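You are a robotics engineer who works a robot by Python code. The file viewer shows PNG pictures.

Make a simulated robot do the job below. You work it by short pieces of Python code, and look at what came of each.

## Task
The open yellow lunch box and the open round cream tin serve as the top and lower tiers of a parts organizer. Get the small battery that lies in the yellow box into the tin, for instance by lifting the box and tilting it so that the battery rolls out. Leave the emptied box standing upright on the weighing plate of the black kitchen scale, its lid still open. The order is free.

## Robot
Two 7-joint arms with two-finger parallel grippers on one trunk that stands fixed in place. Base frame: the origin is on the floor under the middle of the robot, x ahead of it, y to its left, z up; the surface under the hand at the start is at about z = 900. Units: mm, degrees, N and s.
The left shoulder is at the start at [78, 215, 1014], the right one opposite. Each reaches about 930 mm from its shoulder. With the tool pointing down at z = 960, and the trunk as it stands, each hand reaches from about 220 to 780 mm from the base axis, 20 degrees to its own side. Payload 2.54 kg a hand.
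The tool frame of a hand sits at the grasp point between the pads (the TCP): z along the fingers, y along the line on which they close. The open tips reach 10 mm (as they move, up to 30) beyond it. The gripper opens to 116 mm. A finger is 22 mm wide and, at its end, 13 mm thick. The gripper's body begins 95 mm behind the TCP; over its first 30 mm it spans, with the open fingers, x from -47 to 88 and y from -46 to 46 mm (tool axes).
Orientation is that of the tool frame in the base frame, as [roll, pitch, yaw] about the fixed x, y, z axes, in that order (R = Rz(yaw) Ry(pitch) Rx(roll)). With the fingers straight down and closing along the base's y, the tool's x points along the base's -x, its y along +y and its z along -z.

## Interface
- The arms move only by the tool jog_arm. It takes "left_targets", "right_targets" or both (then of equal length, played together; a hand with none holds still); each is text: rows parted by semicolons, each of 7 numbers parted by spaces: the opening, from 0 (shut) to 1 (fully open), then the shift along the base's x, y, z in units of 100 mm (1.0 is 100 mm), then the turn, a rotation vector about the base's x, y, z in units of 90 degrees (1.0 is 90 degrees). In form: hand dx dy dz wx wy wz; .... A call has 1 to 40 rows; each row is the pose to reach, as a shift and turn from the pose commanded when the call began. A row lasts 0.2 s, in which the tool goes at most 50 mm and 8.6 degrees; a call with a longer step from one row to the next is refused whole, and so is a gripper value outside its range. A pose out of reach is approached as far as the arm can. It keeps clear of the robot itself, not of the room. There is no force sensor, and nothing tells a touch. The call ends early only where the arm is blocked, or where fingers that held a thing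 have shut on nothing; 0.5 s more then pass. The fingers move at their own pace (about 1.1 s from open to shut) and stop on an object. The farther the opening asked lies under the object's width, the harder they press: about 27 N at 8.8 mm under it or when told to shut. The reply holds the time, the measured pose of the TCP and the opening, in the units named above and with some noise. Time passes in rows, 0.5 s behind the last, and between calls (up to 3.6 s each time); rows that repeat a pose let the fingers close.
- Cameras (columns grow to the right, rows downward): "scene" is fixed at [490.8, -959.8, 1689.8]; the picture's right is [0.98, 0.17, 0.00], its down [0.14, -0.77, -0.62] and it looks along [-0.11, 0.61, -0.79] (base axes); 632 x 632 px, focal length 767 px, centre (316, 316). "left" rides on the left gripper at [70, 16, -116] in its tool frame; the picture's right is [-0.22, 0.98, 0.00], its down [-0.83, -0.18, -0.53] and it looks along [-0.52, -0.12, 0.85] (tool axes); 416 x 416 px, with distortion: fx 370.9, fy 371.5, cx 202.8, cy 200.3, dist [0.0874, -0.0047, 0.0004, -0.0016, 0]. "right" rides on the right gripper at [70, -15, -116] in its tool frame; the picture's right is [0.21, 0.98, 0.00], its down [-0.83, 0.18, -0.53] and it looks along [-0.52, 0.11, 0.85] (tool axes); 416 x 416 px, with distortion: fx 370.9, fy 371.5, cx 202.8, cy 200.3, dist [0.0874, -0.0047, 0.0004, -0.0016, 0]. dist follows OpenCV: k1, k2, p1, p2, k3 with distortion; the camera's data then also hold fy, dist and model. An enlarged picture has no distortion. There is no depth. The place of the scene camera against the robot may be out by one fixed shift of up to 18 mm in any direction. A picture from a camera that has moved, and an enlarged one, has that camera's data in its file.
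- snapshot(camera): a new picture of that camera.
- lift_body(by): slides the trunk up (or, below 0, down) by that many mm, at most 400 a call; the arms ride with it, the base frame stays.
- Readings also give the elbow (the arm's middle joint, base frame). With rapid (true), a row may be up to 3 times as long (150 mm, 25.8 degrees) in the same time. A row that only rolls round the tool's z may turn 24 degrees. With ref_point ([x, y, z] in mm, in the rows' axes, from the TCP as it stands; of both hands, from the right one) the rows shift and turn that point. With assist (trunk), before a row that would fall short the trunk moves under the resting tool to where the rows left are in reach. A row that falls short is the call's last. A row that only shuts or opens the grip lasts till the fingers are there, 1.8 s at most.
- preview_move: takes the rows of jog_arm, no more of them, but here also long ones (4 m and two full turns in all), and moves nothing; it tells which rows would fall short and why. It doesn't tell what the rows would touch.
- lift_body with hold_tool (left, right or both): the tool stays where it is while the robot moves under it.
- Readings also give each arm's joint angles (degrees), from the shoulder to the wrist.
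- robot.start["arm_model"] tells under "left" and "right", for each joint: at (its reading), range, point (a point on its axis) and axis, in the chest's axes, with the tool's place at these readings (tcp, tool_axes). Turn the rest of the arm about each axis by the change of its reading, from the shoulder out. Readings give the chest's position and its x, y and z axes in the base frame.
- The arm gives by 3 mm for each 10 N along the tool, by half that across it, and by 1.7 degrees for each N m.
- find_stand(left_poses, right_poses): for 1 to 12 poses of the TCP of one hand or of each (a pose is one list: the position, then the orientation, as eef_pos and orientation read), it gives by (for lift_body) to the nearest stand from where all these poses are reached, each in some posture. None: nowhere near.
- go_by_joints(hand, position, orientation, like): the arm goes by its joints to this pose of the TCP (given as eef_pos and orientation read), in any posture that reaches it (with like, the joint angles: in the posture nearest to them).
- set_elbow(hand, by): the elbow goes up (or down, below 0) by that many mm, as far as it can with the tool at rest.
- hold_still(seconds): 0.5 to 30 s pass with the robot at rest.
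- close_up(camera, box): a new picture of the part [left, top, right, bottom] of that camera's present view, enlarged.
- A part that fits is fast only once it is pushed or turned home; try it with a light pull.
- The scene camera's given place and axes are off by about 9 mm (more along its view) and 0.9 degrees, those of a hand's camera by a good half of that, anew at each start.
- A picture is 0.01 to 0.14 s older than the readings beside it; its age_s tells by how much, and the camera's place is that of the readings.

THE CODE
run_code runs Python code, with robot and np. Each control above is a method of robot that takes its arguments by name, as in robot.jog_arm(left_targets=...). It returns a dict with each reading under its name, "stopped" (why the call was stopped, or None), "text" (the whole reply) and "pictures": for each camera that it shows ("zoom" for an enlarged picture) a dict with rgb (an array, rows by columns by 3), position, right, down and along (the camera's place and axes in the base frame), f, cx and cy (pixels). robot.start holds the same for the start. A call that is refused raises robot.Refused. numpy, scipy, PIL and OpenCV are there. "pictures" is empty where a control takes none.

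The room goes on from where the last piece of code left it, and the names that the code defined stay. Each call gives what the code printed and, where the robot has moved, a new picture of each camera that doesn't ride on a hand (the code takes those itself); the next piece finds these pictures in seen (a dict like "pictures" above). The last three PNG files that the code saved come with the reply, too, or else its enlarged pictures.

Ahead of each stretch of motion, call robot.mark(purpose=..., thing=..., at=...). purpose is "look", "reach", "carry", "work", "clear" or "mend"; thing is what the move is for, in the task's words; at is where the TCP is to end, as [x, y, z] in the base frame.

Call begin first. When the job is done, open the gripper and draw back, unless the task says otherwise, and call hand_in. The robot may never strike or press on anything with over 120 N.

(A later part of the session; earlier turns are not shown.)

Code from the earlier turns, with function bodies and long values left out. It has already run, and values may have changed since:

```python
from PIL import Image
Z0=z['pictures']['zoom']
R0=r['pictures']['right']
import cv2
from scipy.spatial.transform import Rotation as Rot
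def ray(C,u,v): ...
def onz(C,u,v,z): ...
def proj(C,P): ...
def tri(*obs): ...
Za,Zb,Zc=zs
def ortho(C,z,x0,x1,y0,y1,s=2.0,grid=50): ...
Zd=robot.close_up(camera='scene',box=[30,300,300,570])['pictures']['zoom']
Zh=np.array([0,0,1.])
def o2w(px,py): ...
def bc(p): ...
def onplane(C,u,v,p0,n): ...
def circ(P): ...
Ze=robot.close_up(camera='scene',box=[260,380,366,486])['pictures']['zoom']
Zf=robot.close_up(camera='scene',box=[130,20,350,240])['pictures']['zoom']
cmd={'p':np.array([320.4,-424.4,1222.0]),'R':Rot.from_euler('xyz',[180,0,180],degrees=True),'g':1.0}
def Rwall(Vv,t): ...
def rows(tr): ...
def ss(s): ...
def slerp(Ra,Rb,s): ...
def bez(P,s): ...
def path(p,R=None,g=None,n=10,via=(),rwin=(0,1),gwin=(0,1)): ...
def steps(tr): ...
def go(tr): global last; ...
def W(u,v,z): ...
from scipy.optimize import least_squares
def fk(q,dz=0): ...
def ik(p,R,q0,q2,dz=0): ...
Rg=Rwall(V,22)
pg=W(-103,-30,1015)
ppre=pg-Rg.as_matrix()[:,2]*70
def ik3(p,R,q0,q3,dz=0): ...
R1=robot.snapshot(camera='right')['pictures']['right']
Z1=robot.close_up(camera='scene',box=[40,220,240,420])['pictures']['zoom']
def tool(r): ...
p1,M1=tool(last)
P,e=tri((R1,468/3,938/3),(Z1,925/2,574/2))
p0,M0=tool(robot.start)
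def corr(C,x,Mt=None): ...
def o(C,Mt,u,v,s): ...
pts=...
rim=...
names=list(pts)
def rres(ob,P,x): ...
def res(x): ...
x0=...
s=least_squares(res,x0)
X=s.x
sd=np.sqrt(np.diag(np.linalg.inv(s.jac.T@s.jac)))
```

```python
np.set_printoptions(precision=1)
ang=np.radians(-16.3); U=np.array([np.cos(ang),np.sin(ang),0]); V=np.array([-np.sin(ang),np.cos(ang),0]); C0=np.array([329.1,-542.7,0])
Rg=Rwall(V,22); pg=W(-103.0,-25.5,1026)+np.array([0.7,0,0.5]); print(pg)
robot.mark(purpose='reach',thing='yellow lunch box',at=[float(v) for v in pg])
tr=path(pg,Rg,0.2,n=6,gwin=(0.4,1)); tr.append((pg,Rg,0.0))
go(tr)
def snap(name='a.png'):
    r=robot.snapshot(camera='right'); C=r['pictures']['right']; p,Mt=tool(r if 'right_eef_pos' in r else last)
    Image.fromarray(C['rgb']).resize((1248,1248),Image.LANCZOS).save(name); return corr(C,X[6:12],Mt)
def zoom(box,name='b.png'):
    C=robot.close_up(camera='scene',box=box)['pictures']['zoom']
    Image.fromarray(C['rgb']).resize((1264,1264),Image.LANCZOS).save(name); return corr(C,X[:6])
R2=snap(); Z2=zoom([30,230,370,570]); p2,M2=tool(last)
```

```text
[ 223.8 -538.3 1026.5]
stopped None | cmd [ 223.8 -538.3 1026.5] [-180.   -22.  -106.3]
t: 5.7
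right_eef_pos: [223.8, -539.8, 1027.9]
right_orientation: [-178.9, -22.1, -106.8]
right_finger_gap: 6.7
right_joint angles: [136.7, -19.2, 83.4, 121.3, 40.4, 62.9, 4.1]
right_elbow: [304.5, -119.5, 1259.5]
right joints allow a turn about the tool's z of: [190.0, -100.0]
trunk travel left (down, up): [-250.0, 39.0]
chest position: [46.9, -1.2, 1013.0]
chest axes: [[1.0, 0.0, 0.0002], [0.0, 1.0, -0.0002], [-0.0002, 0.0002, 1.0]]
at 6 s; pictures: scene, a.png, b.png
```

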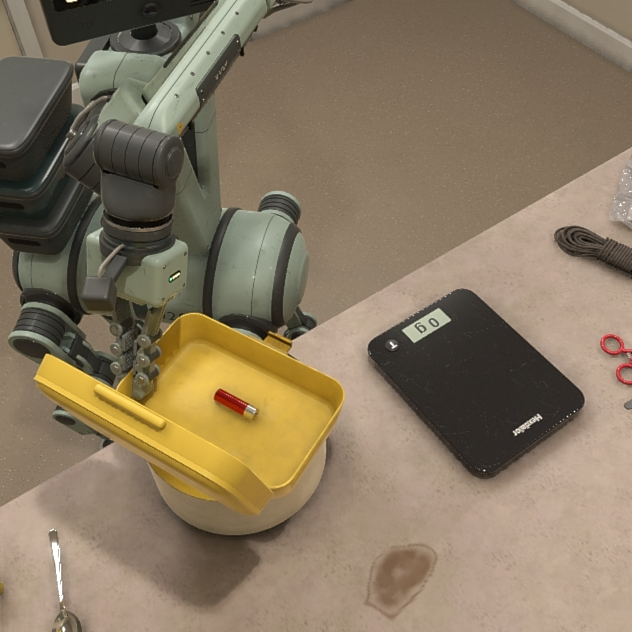

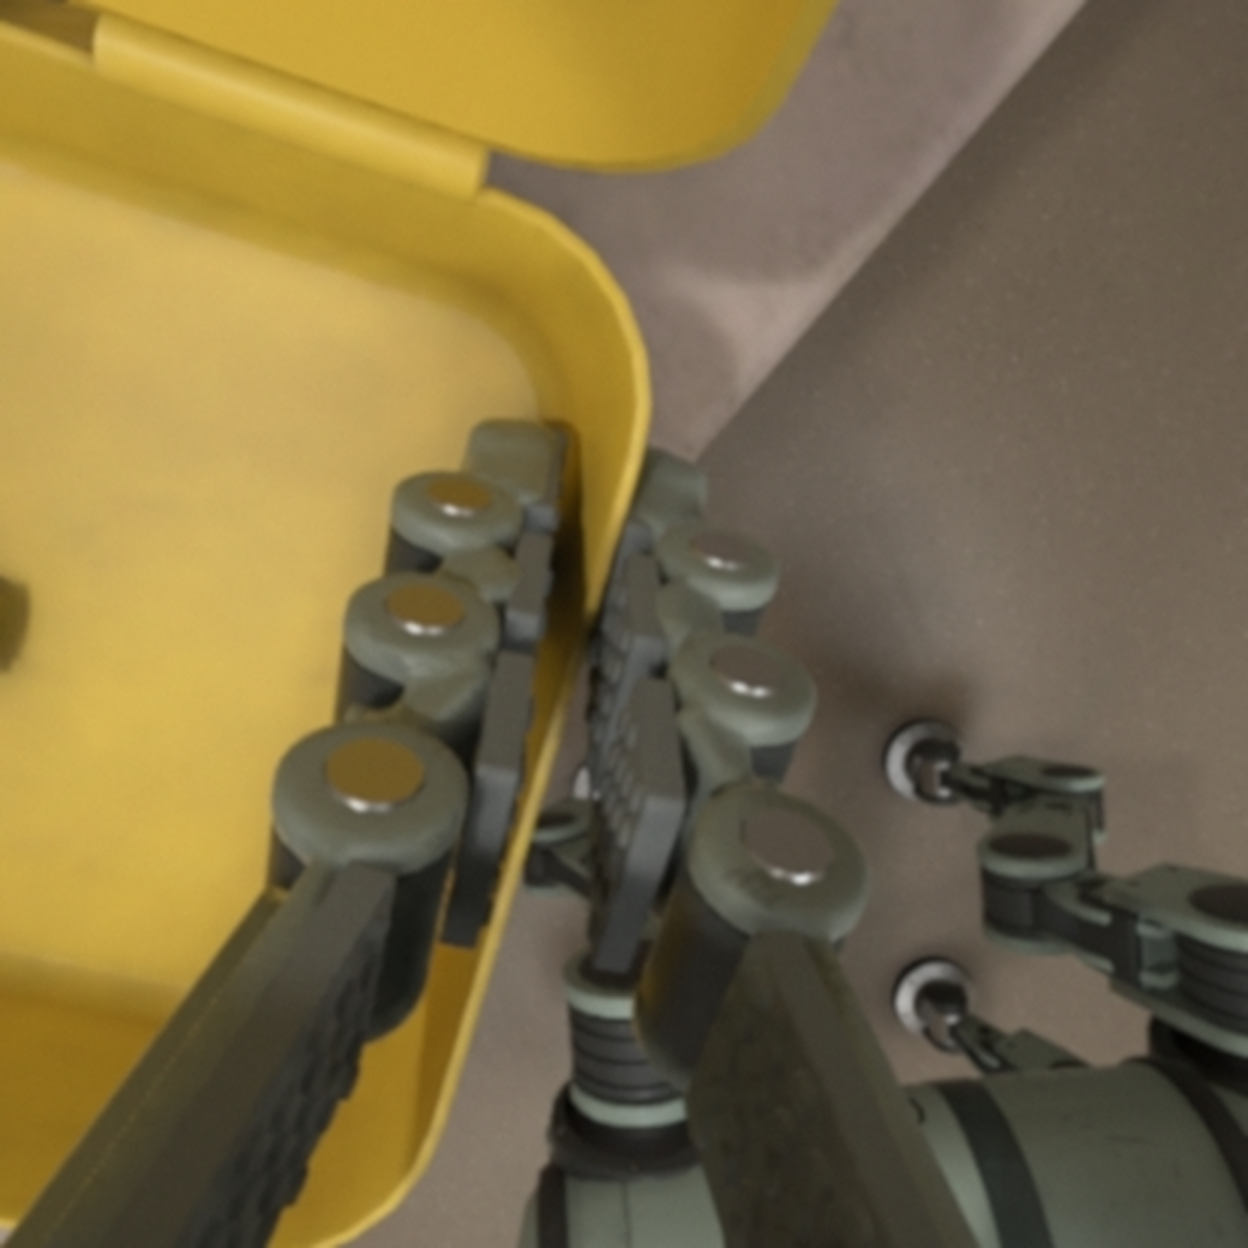

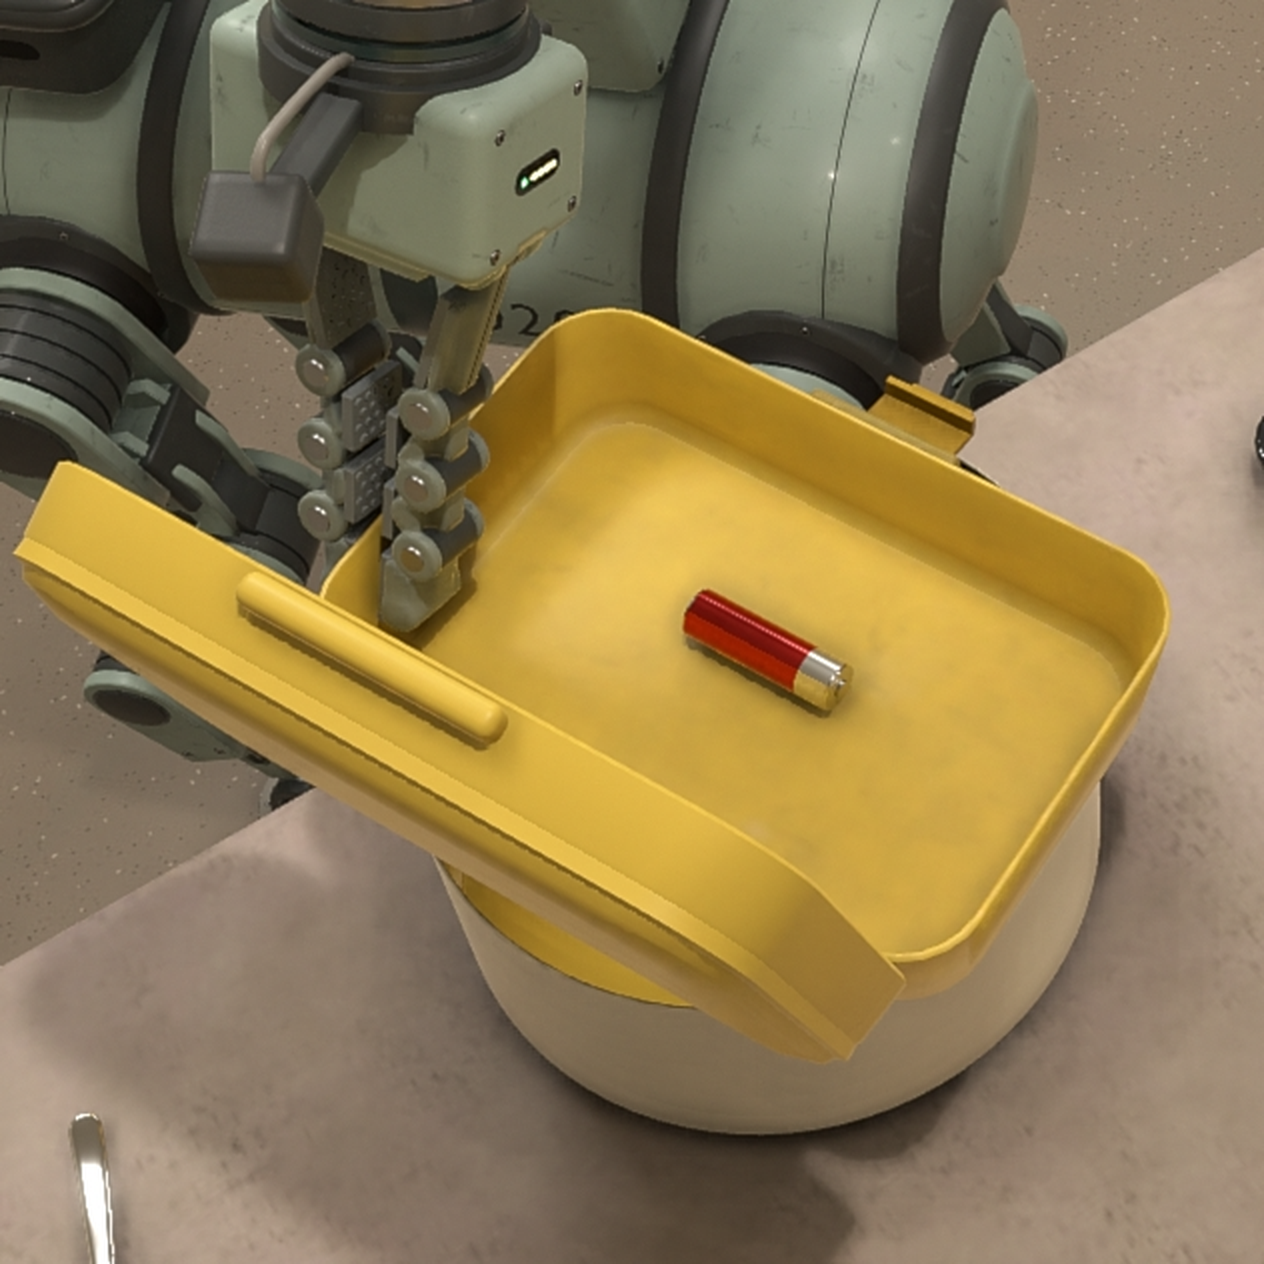

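```python
Z2b=zoom([90,320,196,426],'a.png')
C=robot.close_up(camera='right',box=[140,100,260,220])['pictures']['zoom']; Image.fromarray(C['rgb']).resize((1248,1248),Image.LANCZOS).save('b.png')
HL,HV=103.7,67.4
def outline(hl,hv,r,n=30):
    P=[]
    for sx,sy,a0 in [(1,1,0),(-1,1,90),(-1,-1,180),(1,-1,270)]:
        for a in np.radians(np.linspace(a0,a0+90,n)): P.append([sx*(hl-r)+r*np.cos(a),sy*(hv-r)+r*np.sin(a),0])
    return np.array(P)
def sdf(p,hl,hv,r):
    q=np.abs(p[:2])-[hl-r,hv-r]; return np.linalg.norm(np.maximum(q,0))+min(max(q),0)-r
def fitbox(obs,x0,r=25):
    def f(x):
        Rm=Rot.from_euler('xyz',x[3:6],degrees=True).as_matrix()
        return [sdf(Rm.T@(onplane(C,(u+.5)/s-.5,(v+.5)/s-.5,x[:3],Rm[:,2])-x[:3]),HL,HV,r) for C,s,L in obs for u,v in L]
    s=least_squares(f,x0); return s.x,s.fun
obs=[(Z2,2,[(330,575),(360,535),(510,368),(560,323),(610,310),(660,322),(780,380),(1000,490),(1120,550),(1166,610),(1150,660),(1060,795),(975,920),(920,957)]),(R2,3,[(20,35),(520,205),(590,262),(638,360),(630,480),(550,760),(470,980),(425,1150),(380,1218)])]
for r in (20,24,28): print(r,*fitbox(obs,[329,-545,1028,0,0,-20],r))
print(robot.snapshot(camera='right')['text'])
```

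```text
20 [ 327.4 -552.5 1027.7   -0.3    0.5  -21.2] [-0.4  0.8  0.7 -1.  -1.4  0.4  0.8  0.5  0.3 -1.   0.3  0.5  0.3  0.3
  0.6  0.4 -0.7 -0.5  0.7  1.1 -0.7  0.1  0.6]
24 [ 327.1 -553.  1027.7    0.7    1.   -21.2] [ 0.1  0.6 -0.2 -1.1 -0.9 -0.   0.5  0.5  0.5  0.8  0.4  0.3  0.   0.8
  0.1  0.3  0.3  0.5  0.7  1.  -0.8  0.2  1.4]
28 [ 326.9 -553.4 1027.8    1.8    1.6  -20.9] [ 0.8  0.3 -1.4 -1.2 -0.5 -0.4  0.3  0.3  0.7  2.7  0.6  0.  -0.2  1.3
 -0.3  0.4  1.3  1.7  0.8  0.9 -1.1  0.6  2.2]
taken
at 6 s; pictures: a.png, b.png
```

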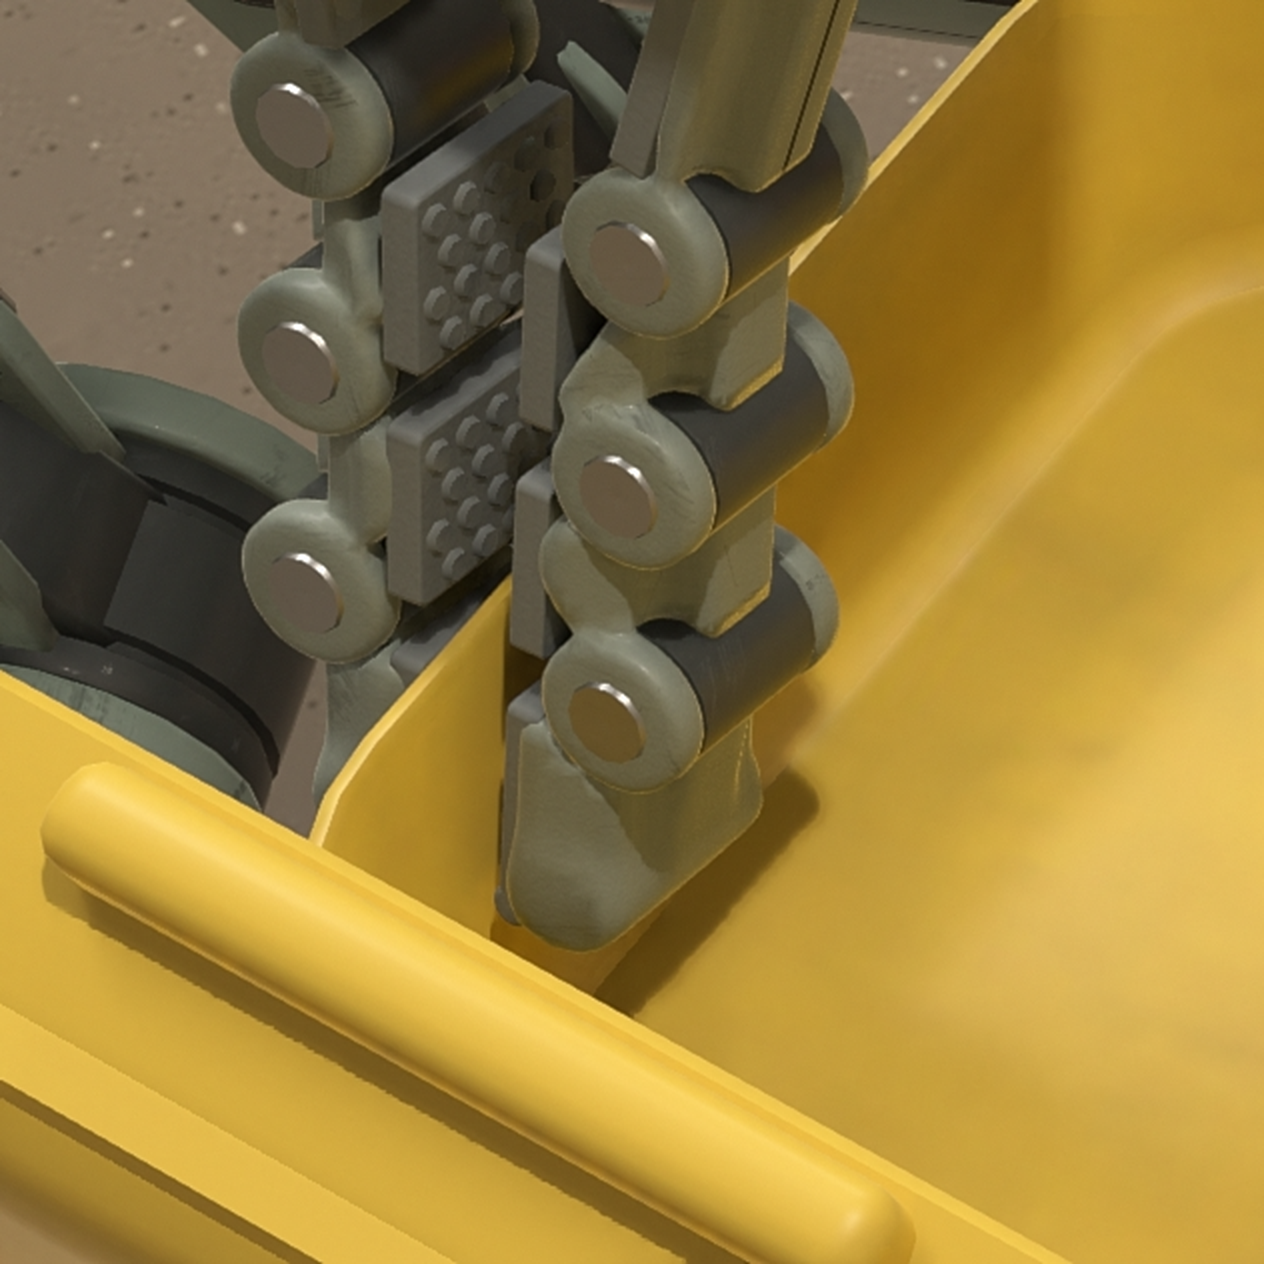

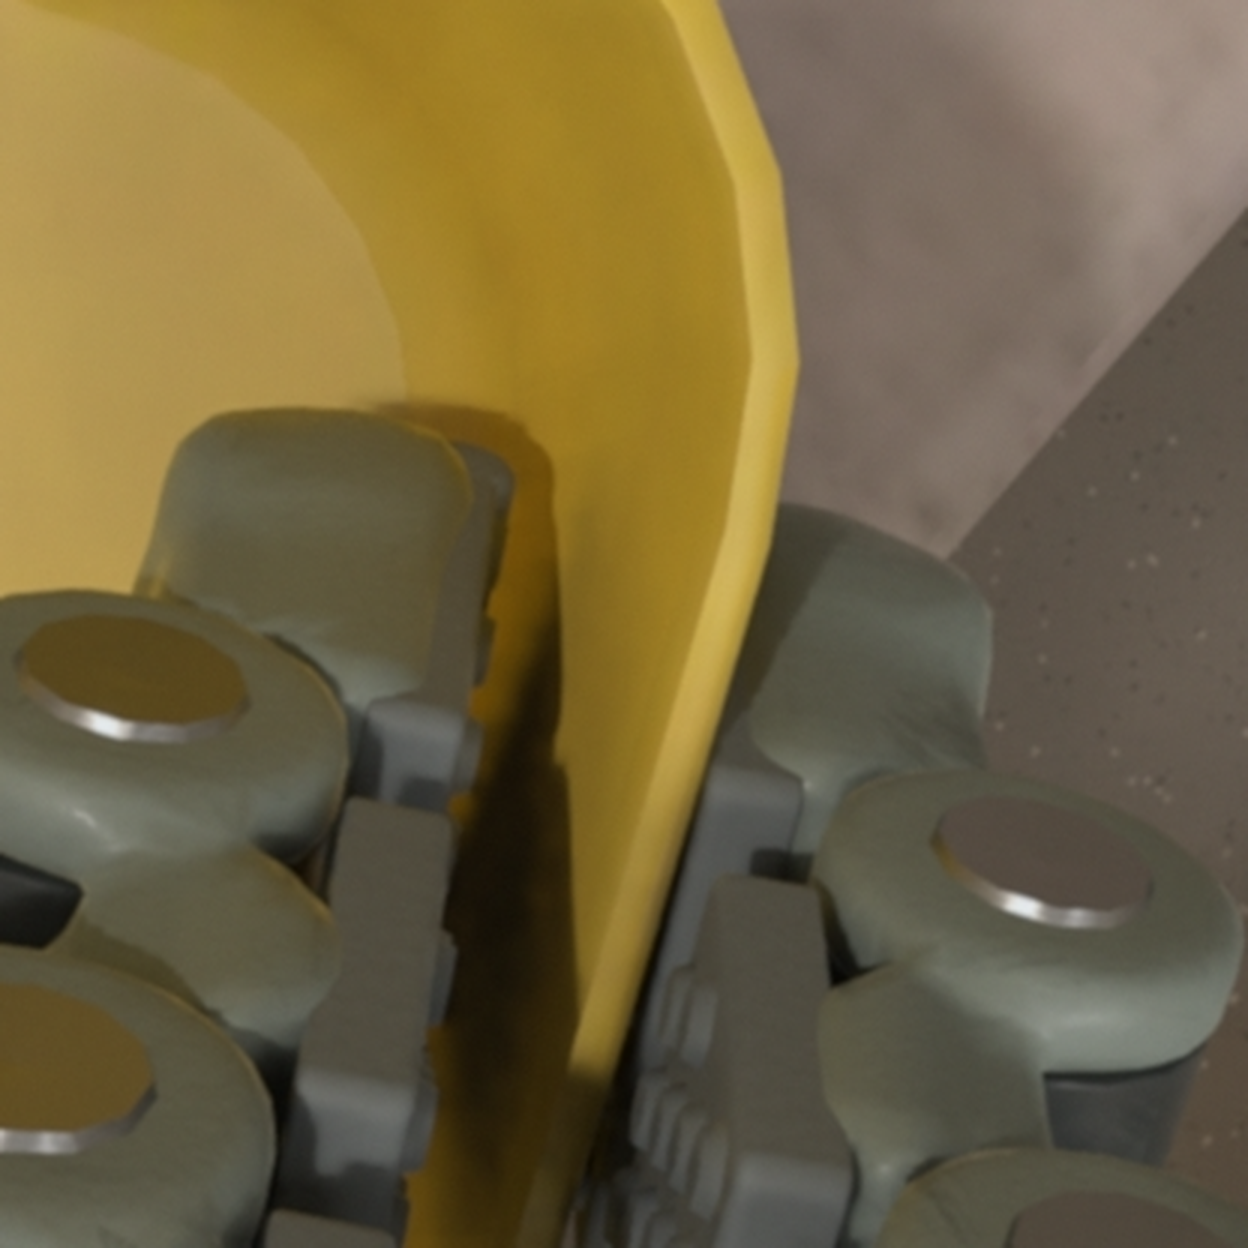

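```python
R2z=corr(C,X[6:12],M2)
cZ1=corr(Z1,X[:6]); cR1=corr(R1,X[6:12],M1); cZb=corr(Zb,X[6:12],M0); cZe=corr(Ze,X[:6]); cZc=corr(Zc,X[:6])
for z in (992,988,984):
    print(z)
    for n,Cc,s_,L in [('scene',cZ1,2,[(1030,770),(1260,858),(900,815),(820,920)]),('scene',cZe,1.5,[(400,22),(560,90),(657,200)]),('R1',cR1,3,[(553,350),(500,740),(200,168),(450,232),(0,752),(100,775)]),('R0',cZb,2,[(590,5),(370,535),(150,545),(260,580)])]:
        print('  ',n,[tuple(np.round(bc(onz(Cc,u/s_,v/s_,z))[:2],1).tolist()) for u,v in L])
print('far wall silhouette')
for z in (1010,1000,995,990): print([bc(onz(cZe,u/1.5,v/1.5,z)) for u,v in [(660,355),(500,660)]])
xb,_=fitbox(obs,[329,-545,1028,0,0,-20],22); Rm=Rot.from_euler('xyz',xb[3:],degrees=True).as_matrix()
for P in [(10.5,-3.4,29),(-10.5,-3.4,29),(10.5,3.4,0),(-10.5,3.4,5),(10.5,3.4,29)]:
    print(P,Rm.T@(p2+M2@np.array(P)-xb[:3]))
print('floor edge',[Rm.T@(onz(R2z,u/3,v/3,987)-xb[:3]) for u,v in [(405,380),(370,250),(230,85),(30,8)]])
print('rim',[Rm.T@(onz(R2z,u/3,v/3,1028)-xb[:3]) for u,v in [(612,1060),(572,1050),(770,550),(725,540),(798,360),(780,180)]])
```

```text
992
   scene [(-74.4, 53.2), (-28.0, 54.1), (-90.1, 35.0), (-90.7, 10.0)]
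   scene [(52.9, 53.7), (74.5, 53.3), (91.4, 44.4)]
   R1 [(-91.9, -43.0), (-98.3, 35.4), (-23.9, -58.8), (-68.8, -59.3), (-4.7, 56.6), (-23.2, 57.8)]
   R0 [(-63.1, 56.0), (67.9, 56.8), (96.6, 10.3), (92.6, 36.9)]
988
   scene [(-76.4, 55.5), (-29.8, 56.4), (-92.2, 37.1), (-92.8, 12.0)]
   scene [(51.7, 56.0), (73.3, 55.5), (90.4, 46.6)]
   R1 [(-92.0, -43.2), (-98.5, 36.7), (-22.8, -59.3), (-68.5, -59.7), (-3.2, 58.3), (-22.0, 59.5)]
   R0 [(-62.6, 55.7), (70.0, 56.5), (99.0, 9.5), (94.9, 36.4)]
984
   scene [(-78.5, 57.7), (-31.5, 58.6), (-94.3, 39.3), (-94.9, 14.0)]
   scene [(50.4, 58.2), (72.2, 57.8), (89.3, 48.8)]
   R1 [(-92.1, -43.3), (-98.6, 38.0), (-21.6, -59.7), (-68.1, -60.1), (-1.7, 60.0), (-20.9, 61.2)]
   R0 [(-62.1, 55.4), (72.0, 56.2), (101.4, 8.6), (97.3, 35.9)]
far wall silhouette
[array([ 105.2,   16.2, 1010. ]), array([ 105.8,  -25.9, 1010. ])]
[array([ 102.7,   21.4, 1000. ]), array([ 103.3,  -21.3, 1000. ])]
[array([101.4,  24.1, 995. ]), array([102., -19., 995.])]
[array([100.2,  26.7, 990. ]), array([100.8, -16.7, 990. ])]
(10.5, -3.4, 29) [-95.3 -45.7 -23.7]
(-10.5, -3.4, 29) [-96.7 -26.3 -31.7]
(10.5, 3.4, 0) [-103.8  -35.4    2.9]
(-10.5, 3.4, 5) [-104.9  -17.9   -9.7]
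(10.5, 3.4, 29) [-102.1  -46.3  -23.9]
floor edge [array([-91.2, -45.9, -41.7]), array([-88.1, -50.9, -41.6]), array([-80.4, -55.9, -41.5]), array([-71.3, -56.6, -41.4])]
rim [array([-105.1,  -25.8,   -0.9]), array([-103.7,  -25.7,   -0.9]), array([-105.3,  -44.4,   -0.8]), array([-103.8,  -44.3,   -0.8]), array([-104.4,  -50.8,   -0.8]), array([-102.1,  -56.4,   -0.7])]
at 6 s; pictures: none, as the robot has not moved
```

```python
Rl=Rot.from_rotvec(-V*np.radians(6))*Rg; pl=pg+22*Zh-2*U
robot.mark(purpose='carry',thing='yellow lunch box',at=[535.,-510.,961.])
go(path(pl,Rl,0.0,n=5,rwin=(0,0.7)))
R3=snap(); Z3=zoom([30,230,370,570]); p3,M3=tool(last)
```

```text
stopped None | cmd [ 221.9 -537.7 1048.5] [-173.5  -21.9 -108.7]
t: 7.1
right_eef_pos: [223.6, -537.9, 1048.8]
right_orientation: [-173.9, -21.8, -108.7]
right_finger_gap: 4.8
right_joint angles: [140.7, -20.3, 81.9, 121.2, 40.5, 63.6, 3.9]
right_elbow: [287.0, -110.7, 1275.0]
right joints allow a turn about the tool's z of: [190.0, 0.0]
trunk travel left (down, up): [-250.0, 39.0]
chest position: [47.2, -1.5, 1013.0]
chest axes: [[1.0, 0.0, -0.0002], [0.0, 1.0, 0.0003], [0.0002, -0.0003, 1.0]]
at 7 s; pictures: scene, a.png, b.png
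```

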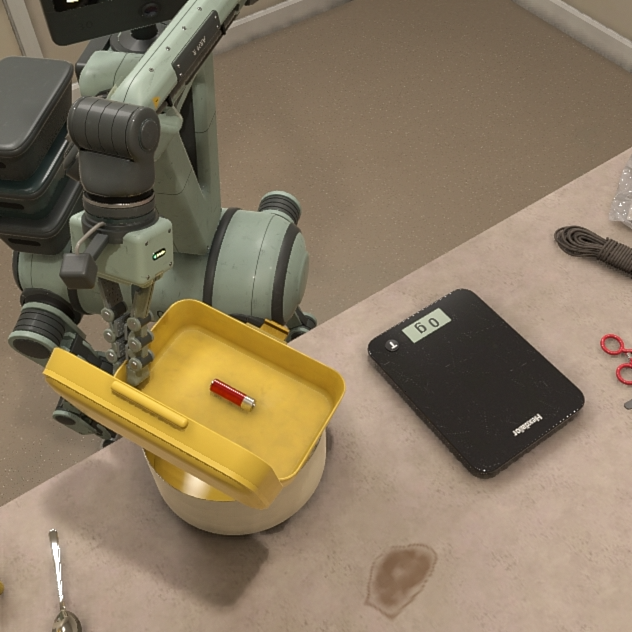

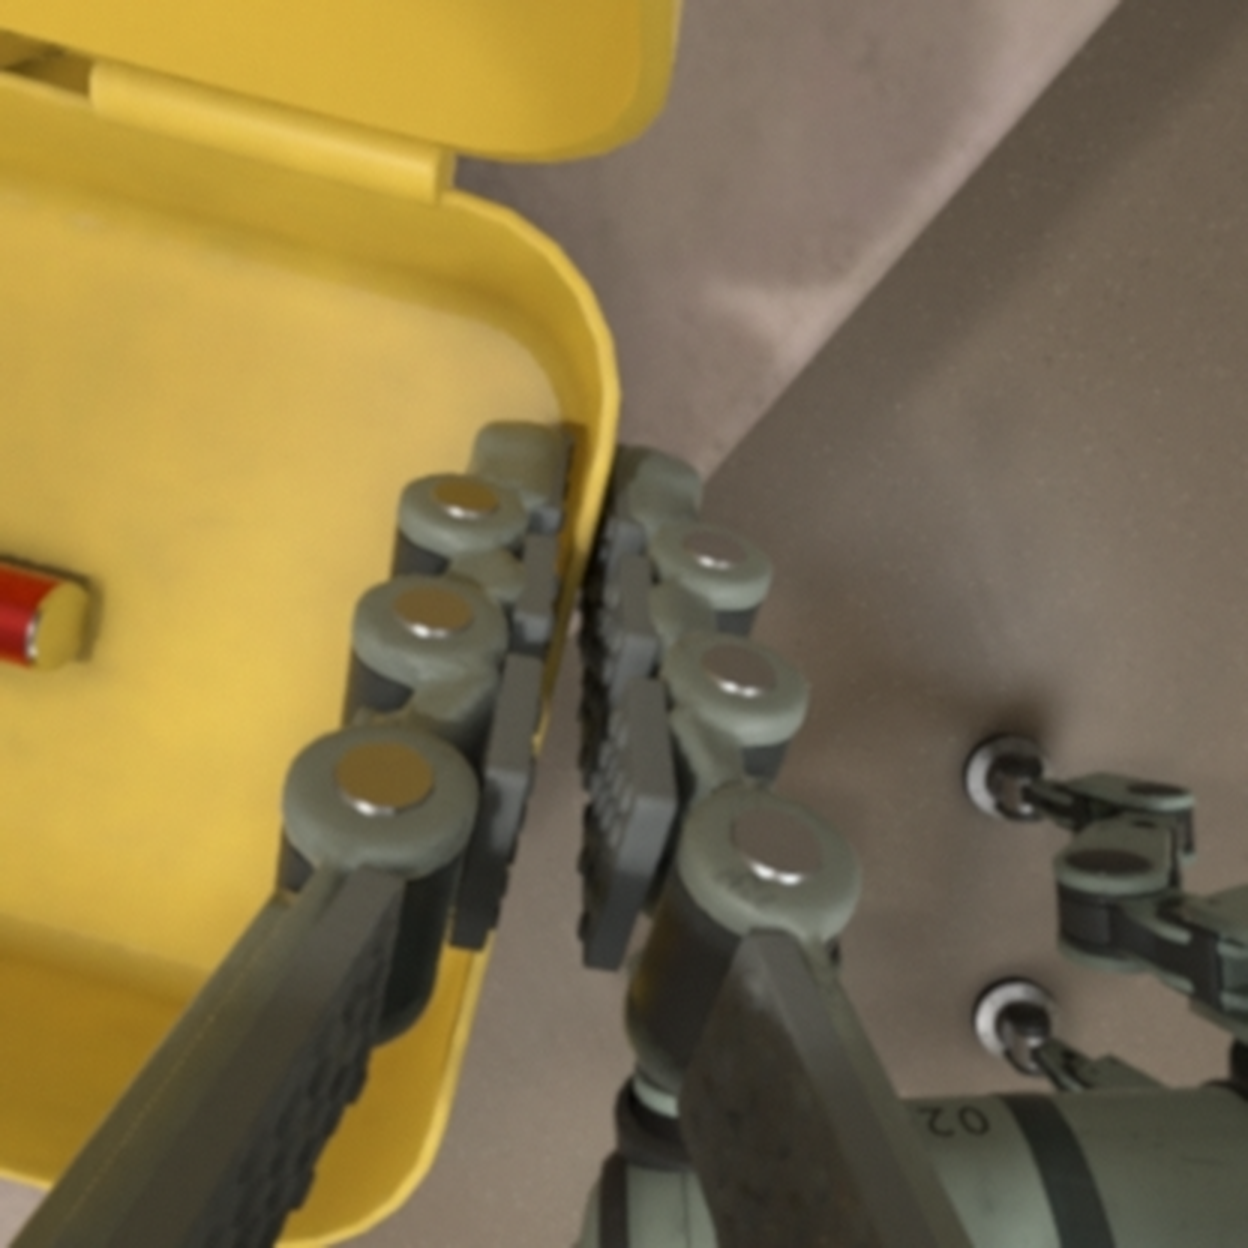

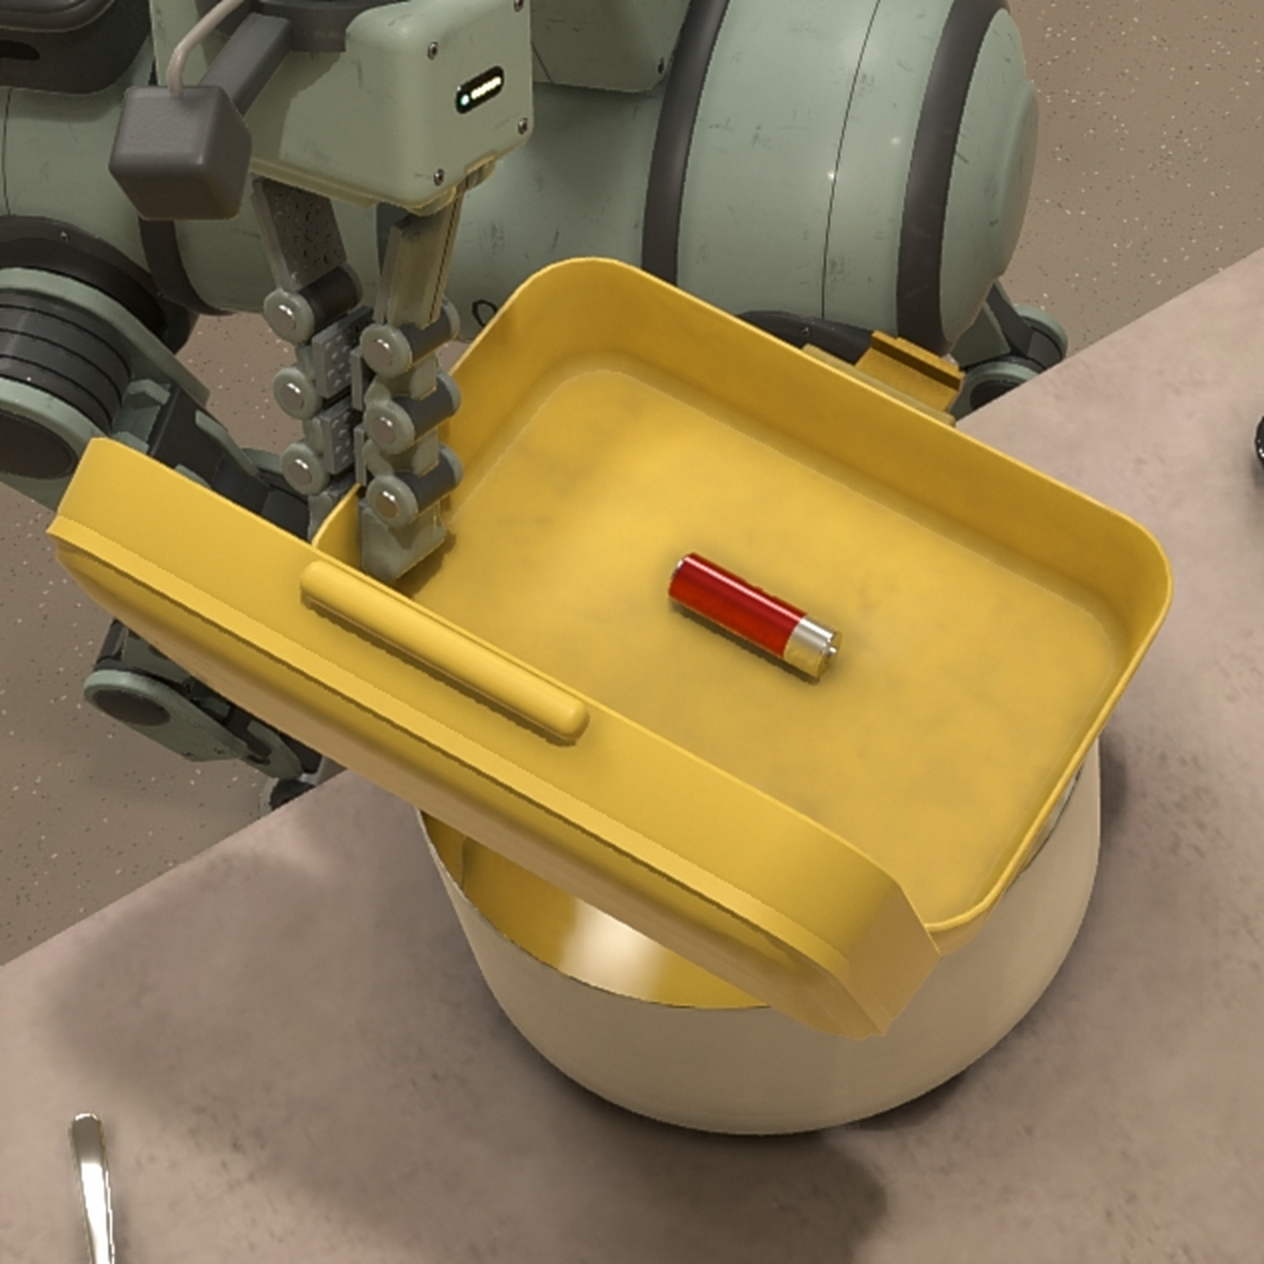

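```python
cZd=corr(Zd,X[:6]); cZ0=corr(Z0,X[:6])
xb0=np.array([*X[22:24],X[27],0,0,X[24]])
def Rm_(x): return Rot.from_euler('xyz',x[3:6],degrees=True).as_matrix()
def tobox(x,P): return Rm_(x).T@(P-x[:3])
# lid corner + bead centre in box frame
bead=tobox(xb0,onplane(cZd,532/2,475/2,xb0[:3],Rm_(xb0)[:,0])); print('bead',bead)
L1=tobox(xb0,X[28+24:31+24]); L2=tobox(xb0,X[28+27:31+27]); print(L1,L2)
def fitbox2(obs,feat,x0,r=23):
    def f(x):
        Rm=Rm_(x)
        a=[sdf(Rm.T@(onplane(C,(u+.5)/s-.5,(v+.5)/s-.5,x[:3],Rm[:,2])-x[:3]),HL,HV,r) for C,s,L in obs for u,v in L]
        for C,s,P,uv in feat:
            Pw=x[:3]+Rm@P; a+=list((proj(C,Pw)[0]-np.array(uv)/s)/C['f']*np.linalg.norm(Pw-C['position']))
        return a
    s=least_squares(f,x0); return s.x,s.fun
print(*fitbox2(obs,[(Z2,2,bead,(372,657)),(Z2,2,L1,(888,377)),(Z2,2,L2,(974,413))],[329,-545,1028,0,0,-20]))
obs3=[(Z3,2,[(318,533),(345,498),(480,335),(540,272),(590,259),(640,271),(760,332),(1000,456),(1125,521),(1170,585),(1152,640),(1060,785),(985,905),(935,928)]),(R3,3,[(20,78),(490,208),(560,262),(606,350),(605,450),(575,590),(470,1010),(430,1150),(385,1215)])]
xb3,e=fitbox2(obs3,[(Z3,2,bead,(444,650)),(Z3,2,L1,(876,332)),(Z3,2,L2,(962,371))],[329,-545,1040,0,0,-20]); print(xb3,e)
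print(*fitbox2(obs3,[],[329,-545,1040,0,0,-20]))
```

```text
bead [  -0.  -114.6  135.8]
[-16.   93.  -16.5] [ 13.9  93.7 -15.7]
[ 327.5 -552.7 1028.4   -0.1    0.8  -21.3] [-0.3  0.3  0.2 -1.  -1.2 -0.3  0.2  0.2  0.1 -0.   0.1  0.4  0.3  1.3
  0.4  0.6  0.4  0.6  0.8  1.2 -0.5  0.4  1.2 -0.3  0.5 -1.1  0.5 -0.8
  1.4]
[ 328.7 -547.5 1038.9   -0.     6.7  -19. ] [ 0.4  0.1  0.7  0.  -0.9 -0.8 -0.5 -0.4 -0.5 -0.3  0.4 -0.2  0.5  0.6
  0.  -0.3 -0.6 -0.5 -0.5  0.1  0.3 -0.   0.5  0.2  0.5 -1.   0.8  0.1
  1.7]
[ 328.7 -547.1 1037.8   -0.6    7.4  -18.7] [ 0.4 -0.1  0.5 -0.  -0.6 -0.3  0.1  0.3  0.2 -0.1  0.3 -0.5  0.1  0.5
  0.3 -0.4 -0.5 -0.3 -0.2  0.3  0.1 -0.3  0.5]
at 7 s; pictures: none, as the robot has not moved
```

```python
Vb=Rot.from_euler('z',xb3[5],degrees=True).apply([0,1,0])
Rl2=Rot.from_rotvec(-Vb*np.radians(6.3))*Rl; pl2=pl+16*Zh
go(path(pl2,Rl2,0.0,n=4))
R4=snap(); Z4=zoom([20,210,360,550]); p4,M4=tool(last)
Bt=(M3.T@(xb3[:3]-p3),M3.T@Rm_(xb3))
def overlay(C,p,Mt,name,S_=2,extra=()):
    im=np.array(Image.fromarray(C['rgb']).resize((C['rgb'].shape[1]*S_,)*2,Image.LANCZOS))
    c=p+Mt@Bt[0]; Rm=Mt@Bt[1]
    O=outline(HL,HV,23,6); O=np.vstack([O,O[:1]]); O=np.vstack([np.linspace(a,b,max(2,int(np.linalg.norm(a-b)/6))) for a,b in zip(O,O[1:])]+[bead,L1,L2])
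    for uv in proj(C,c+O@Rm.T):
        if np.abs(uv).max()<2000: cv2.circle(im,tuple(int(v) for v in (uv+.5)*S_),2,(0,0,255),-1)
    Image.fromarray(im).save(name); print(c,Rot.from_matrix(Rm).as_euler('xyz',degrees=True))
overlay(Z4,p4,M4,'b.png')
```

```text
stopped None | cmd [ 221.9 -537.7 1064.5] [-166.7  -21.8 -111.2]
t: 8.4
right_eef_pos: [222.6, -538.0, 1064.2]
right_orientation: [-166.9, -21.9, -111.0]
right_finger_gap: 4.8
right_joint angles: [139.7, -20.6, 76.5, 122.5, 47.1, 65.7, -1.2]
right_elbow: [288.8, -110.4, 1270.2]
right joints allow a turn about the tool's z of: [190.0, 0.0]
trunk travel left (down, up): [-250.0, 39.0]
chest position: [47.2, -1.4, 1013.3]
chest axes: [[1.0, 0.0, -0.0002], [0.0, 1.0, 0.0002], [0.0002, -0.0002, 1.0]]
[ 328.2 -547.2 1065.8] [ -0.2   0.2 -18.7]
at 8 s; pictures: scene, a.png, b.png
```

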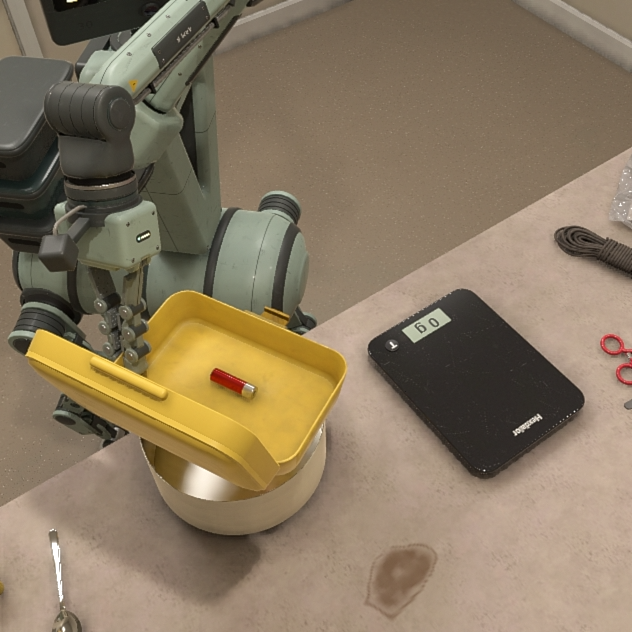

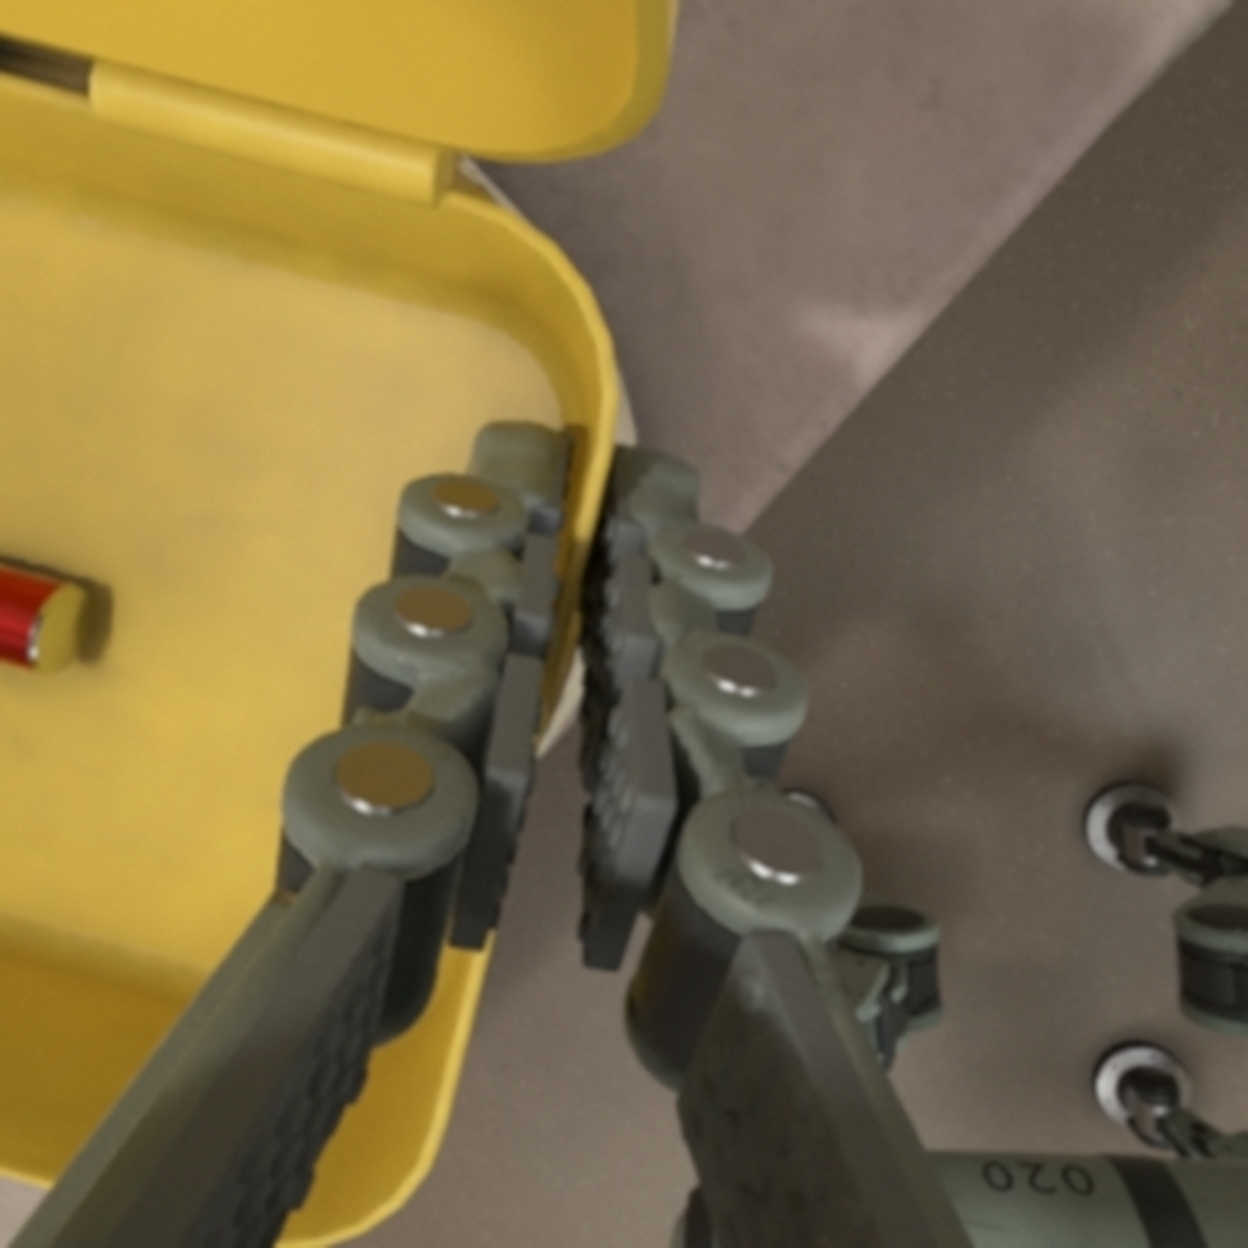

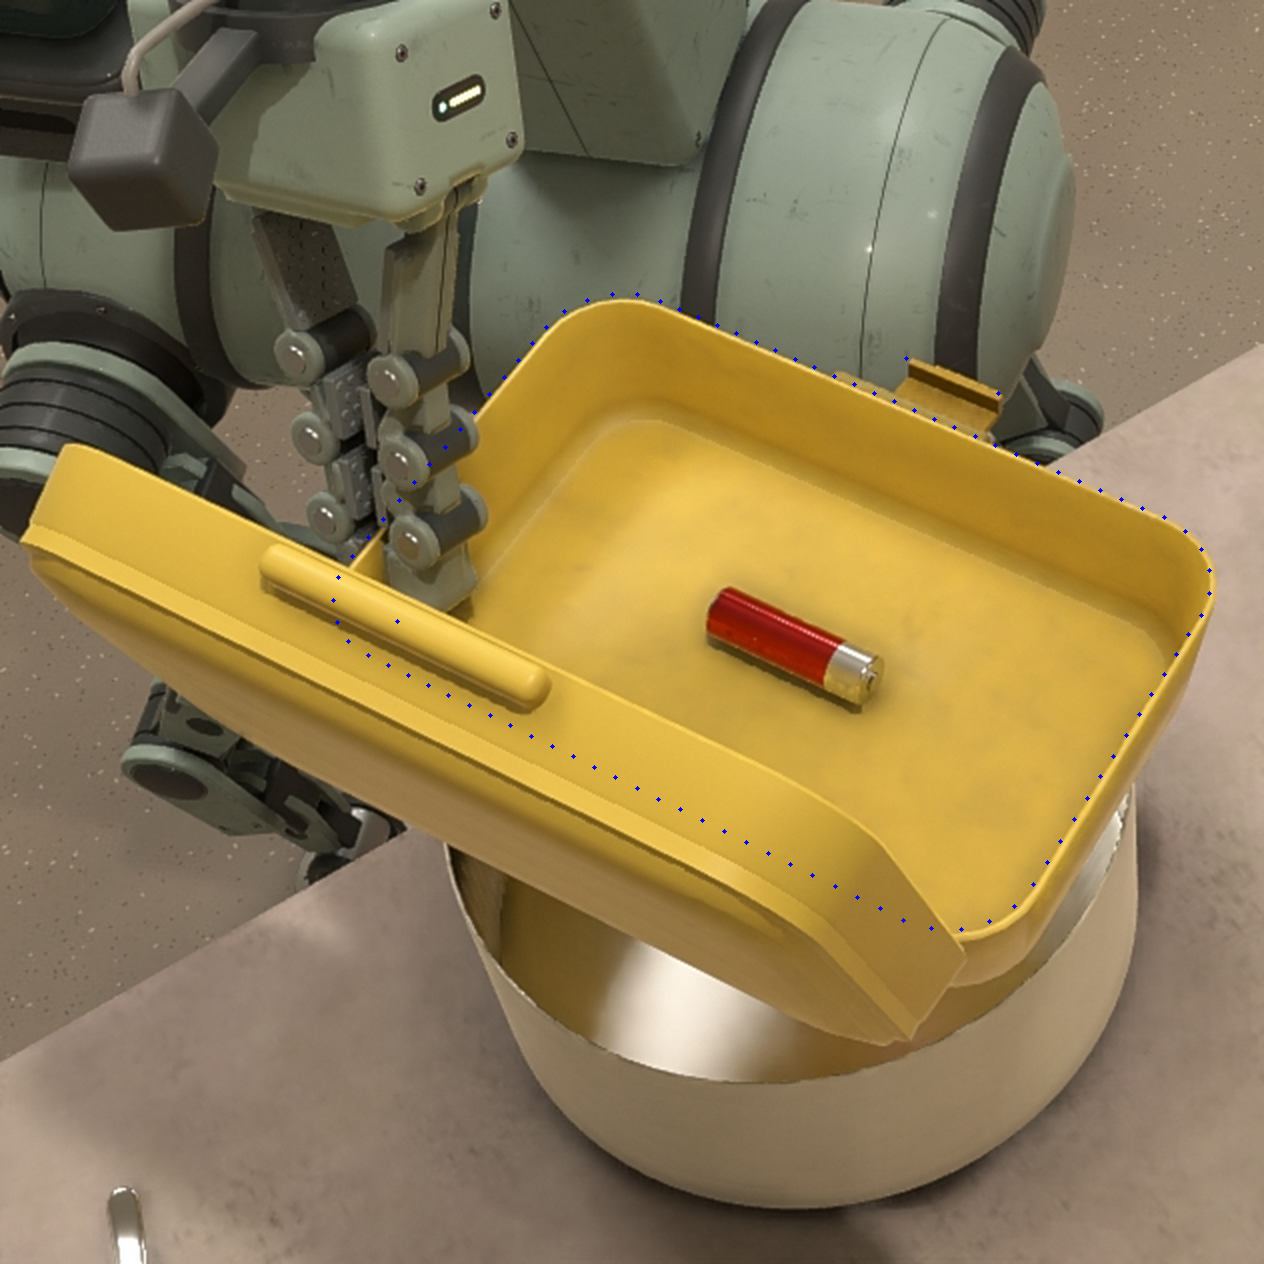

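```python
cZa=corr(Za,X[:6])
def line(P): 
    P=np.array(P)[:,:2]; return P.mean(0),(P[1]-P[0])/np.linalg.norm(P[1]-P[0])
E={n:[onz(cZa,u/1.5,v/1.5,919) for u,v in L] for n,L in {'front':[(140,272),(400,117)],'left':[(500,127),(865,463)],'back':[(860,556),(570,757)],'right':[(130,372),(470,738)]}.items()}
for n in E: m,d=line(E[n]); print(n,m,np.degrees(np.arctan2(d[1],d[0])))
a=np.radians(-45.7); A=np.array([np.cos(a),np.sin(a),0]); B=np.array([-A[1],A[0],0])
ca=[np.mean(E[n],0)@A for n in('front','back')]; cb=[np.mean(E[n],0)@B for n in('left','right')]
Cs=A*np.mean(ca)+B*np.mean(cb); print('scale',Cs,np.diff(ca),np.diff(cb),'btn',(X[34:37]-Cs)@A,(X[34:37]-Cs)@B)
tc,tr_,e=circ([onz(Z4,u/2,v/2,986) for u,v in [(445,850),(495,965),(600,1047),(760,1083),(900,1063),(1020,990),(1105,880)]]); print('tin',tc,tr_,e); tin=np.r_[tc,0]
cnow=p4+M4@Bt[0]
Rz=Rot.from_euler('z',44.3+18.8,degrees=True); Rx=Rz*cmd['R']
Cx=Cs+6*A
pxa=Cx+(961+16)*Zh+Rz.apply(cmd['p']-cnow); print(pxa)
trc=path(pxa,Rx,0.0,n=20,via=[cmd['p']+np.array([150,20,10]),np.r_[pxa[:2]-[20,0],1085],np.r_[pxa[:2],1040]],rwin=(0,0.85))
print(steps(trc))
O=outline(HL,HV,23,6); O=np.vstack([np.linspace(a,b,10) for a,b in zip(O,np.roll(O,1,0))])-42*Zh
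for p,R,g in trc[4::2]:
    Pw=p+R.apply(Bt[0]+O@Bt[1].T); print(p,Pw[:,2].min().round(),(np.linalg.norm(Pw[:,:2]-tc,axis=1).min()-tr_).round())
print(robot.preview_move(right_targets=rows(trc+[(pxa-25*Zh,Rx,0)]))['text'])
```

```text
front [ 503.1 -335. ] 44.854456872043826
left [ 640.  -354.4] -45.31237378383312
back [ 654.3 -493.3] -136.0105764559042
right [ 522.2 -475.7] -44.788562722646645
scale [ 579.5 -413.4    0. ] [218.9] [-169.1] btn -85.88724181453945 -54.4143995059615
tin [ 325.9 -554. ] 97.69603672352933 [ 0.1  0.2 -0.4 -0.5  0.8 -0.  -0.2]
[ 527.  -508.2  975.7]
(np.float64(32.57988920117774), np.float64(5.561225320578048))
[ 312.  -526.7 1070. ] 1030.0 -84.0
[ 376.1 -520.  1071.6] 1031.0 -45.0
[ 436.5 -514.5 1067.8] 1028.0 19.0
[ 482.5 -510.8 1056. ] 1016.0 61.0
[ 510.2 -509.  1036.3] 996.0 78.0
[ 522.8 -508.3 1012.5] 972.0 81.0
[ 526.5 -508.2  990.8] 951.0 81.0
[ 527.  -508.2  977.5] 937.0 81.0
every row is in reach
at 8 s; pictures: scene
```

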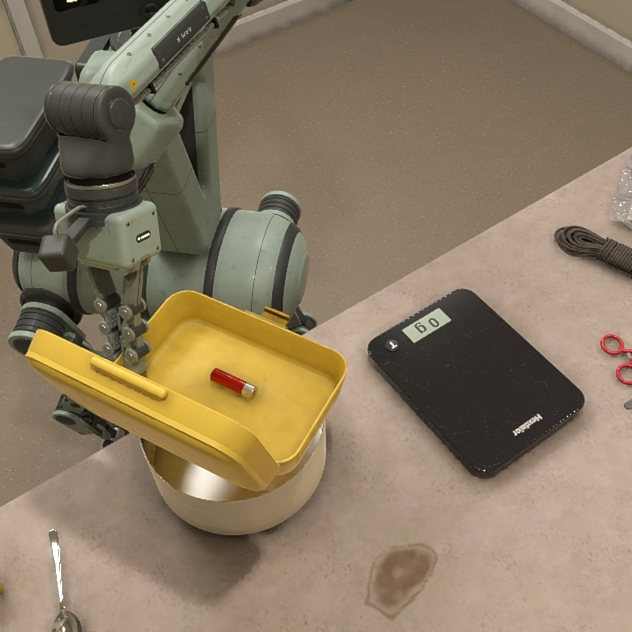

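```python
Rz=Rot.from_euler('z',44.7+18.8,degrees=True); Rx=Rz*cmd['R']
Cx=Cs+9*A
pxa=Cx+(961+16)*Zh+Rz.apply(cmd['p']-cnow)
robot.mark(purpose='carry',thing='yellow lunch box',at=[float(v) for v in pxa-17*Zh])
go(path(pxa,Rx,0.0,n=22,via=[cmd['p']+np.array([110,15,5]),np.r_[pxa[:2]-[30,0],1075],np.r_[pxa[:2],1040]],rwin=(0,0.85)))
R5=snap(); Z5=zoom([330,240,630,540]); p5,M5=tool(last)
overlay(Z5,p5,M5,'b.png')
```

```text
stopped None | cmd [ 529.8 -510.7  975.7] [-166.7  -21.8  -47.7]
t: 13.0
right_eef_pos: [530.9, -511.4, 975.8]
right_orientation: [-166.5, -21.9, -48.2]
right_finger_gap: 4.8
right_joint angles: [127.9, -13.2, 103.0, 99.3, 78.0, 71.8, -39.2]
right_elbow: [352.1, -151.3, 1223.6]
right joints allow a turn about the tool's z of: [210.0, -170.0]
trunk travel left (down, up): [-250.0, 39.0]
chest position: [48.7, 0.6, 1014.6]
chest axes: [[1.0, 0.0, -0.0002], [0.0, 1.0, 0.0001], [0.0002, -0.0001, 1.0]]
[ 587.1 -421.5  978.1] [-0.2 -0.2 44.2]
at 13 s; pictures: scene, a.png, b.png
```

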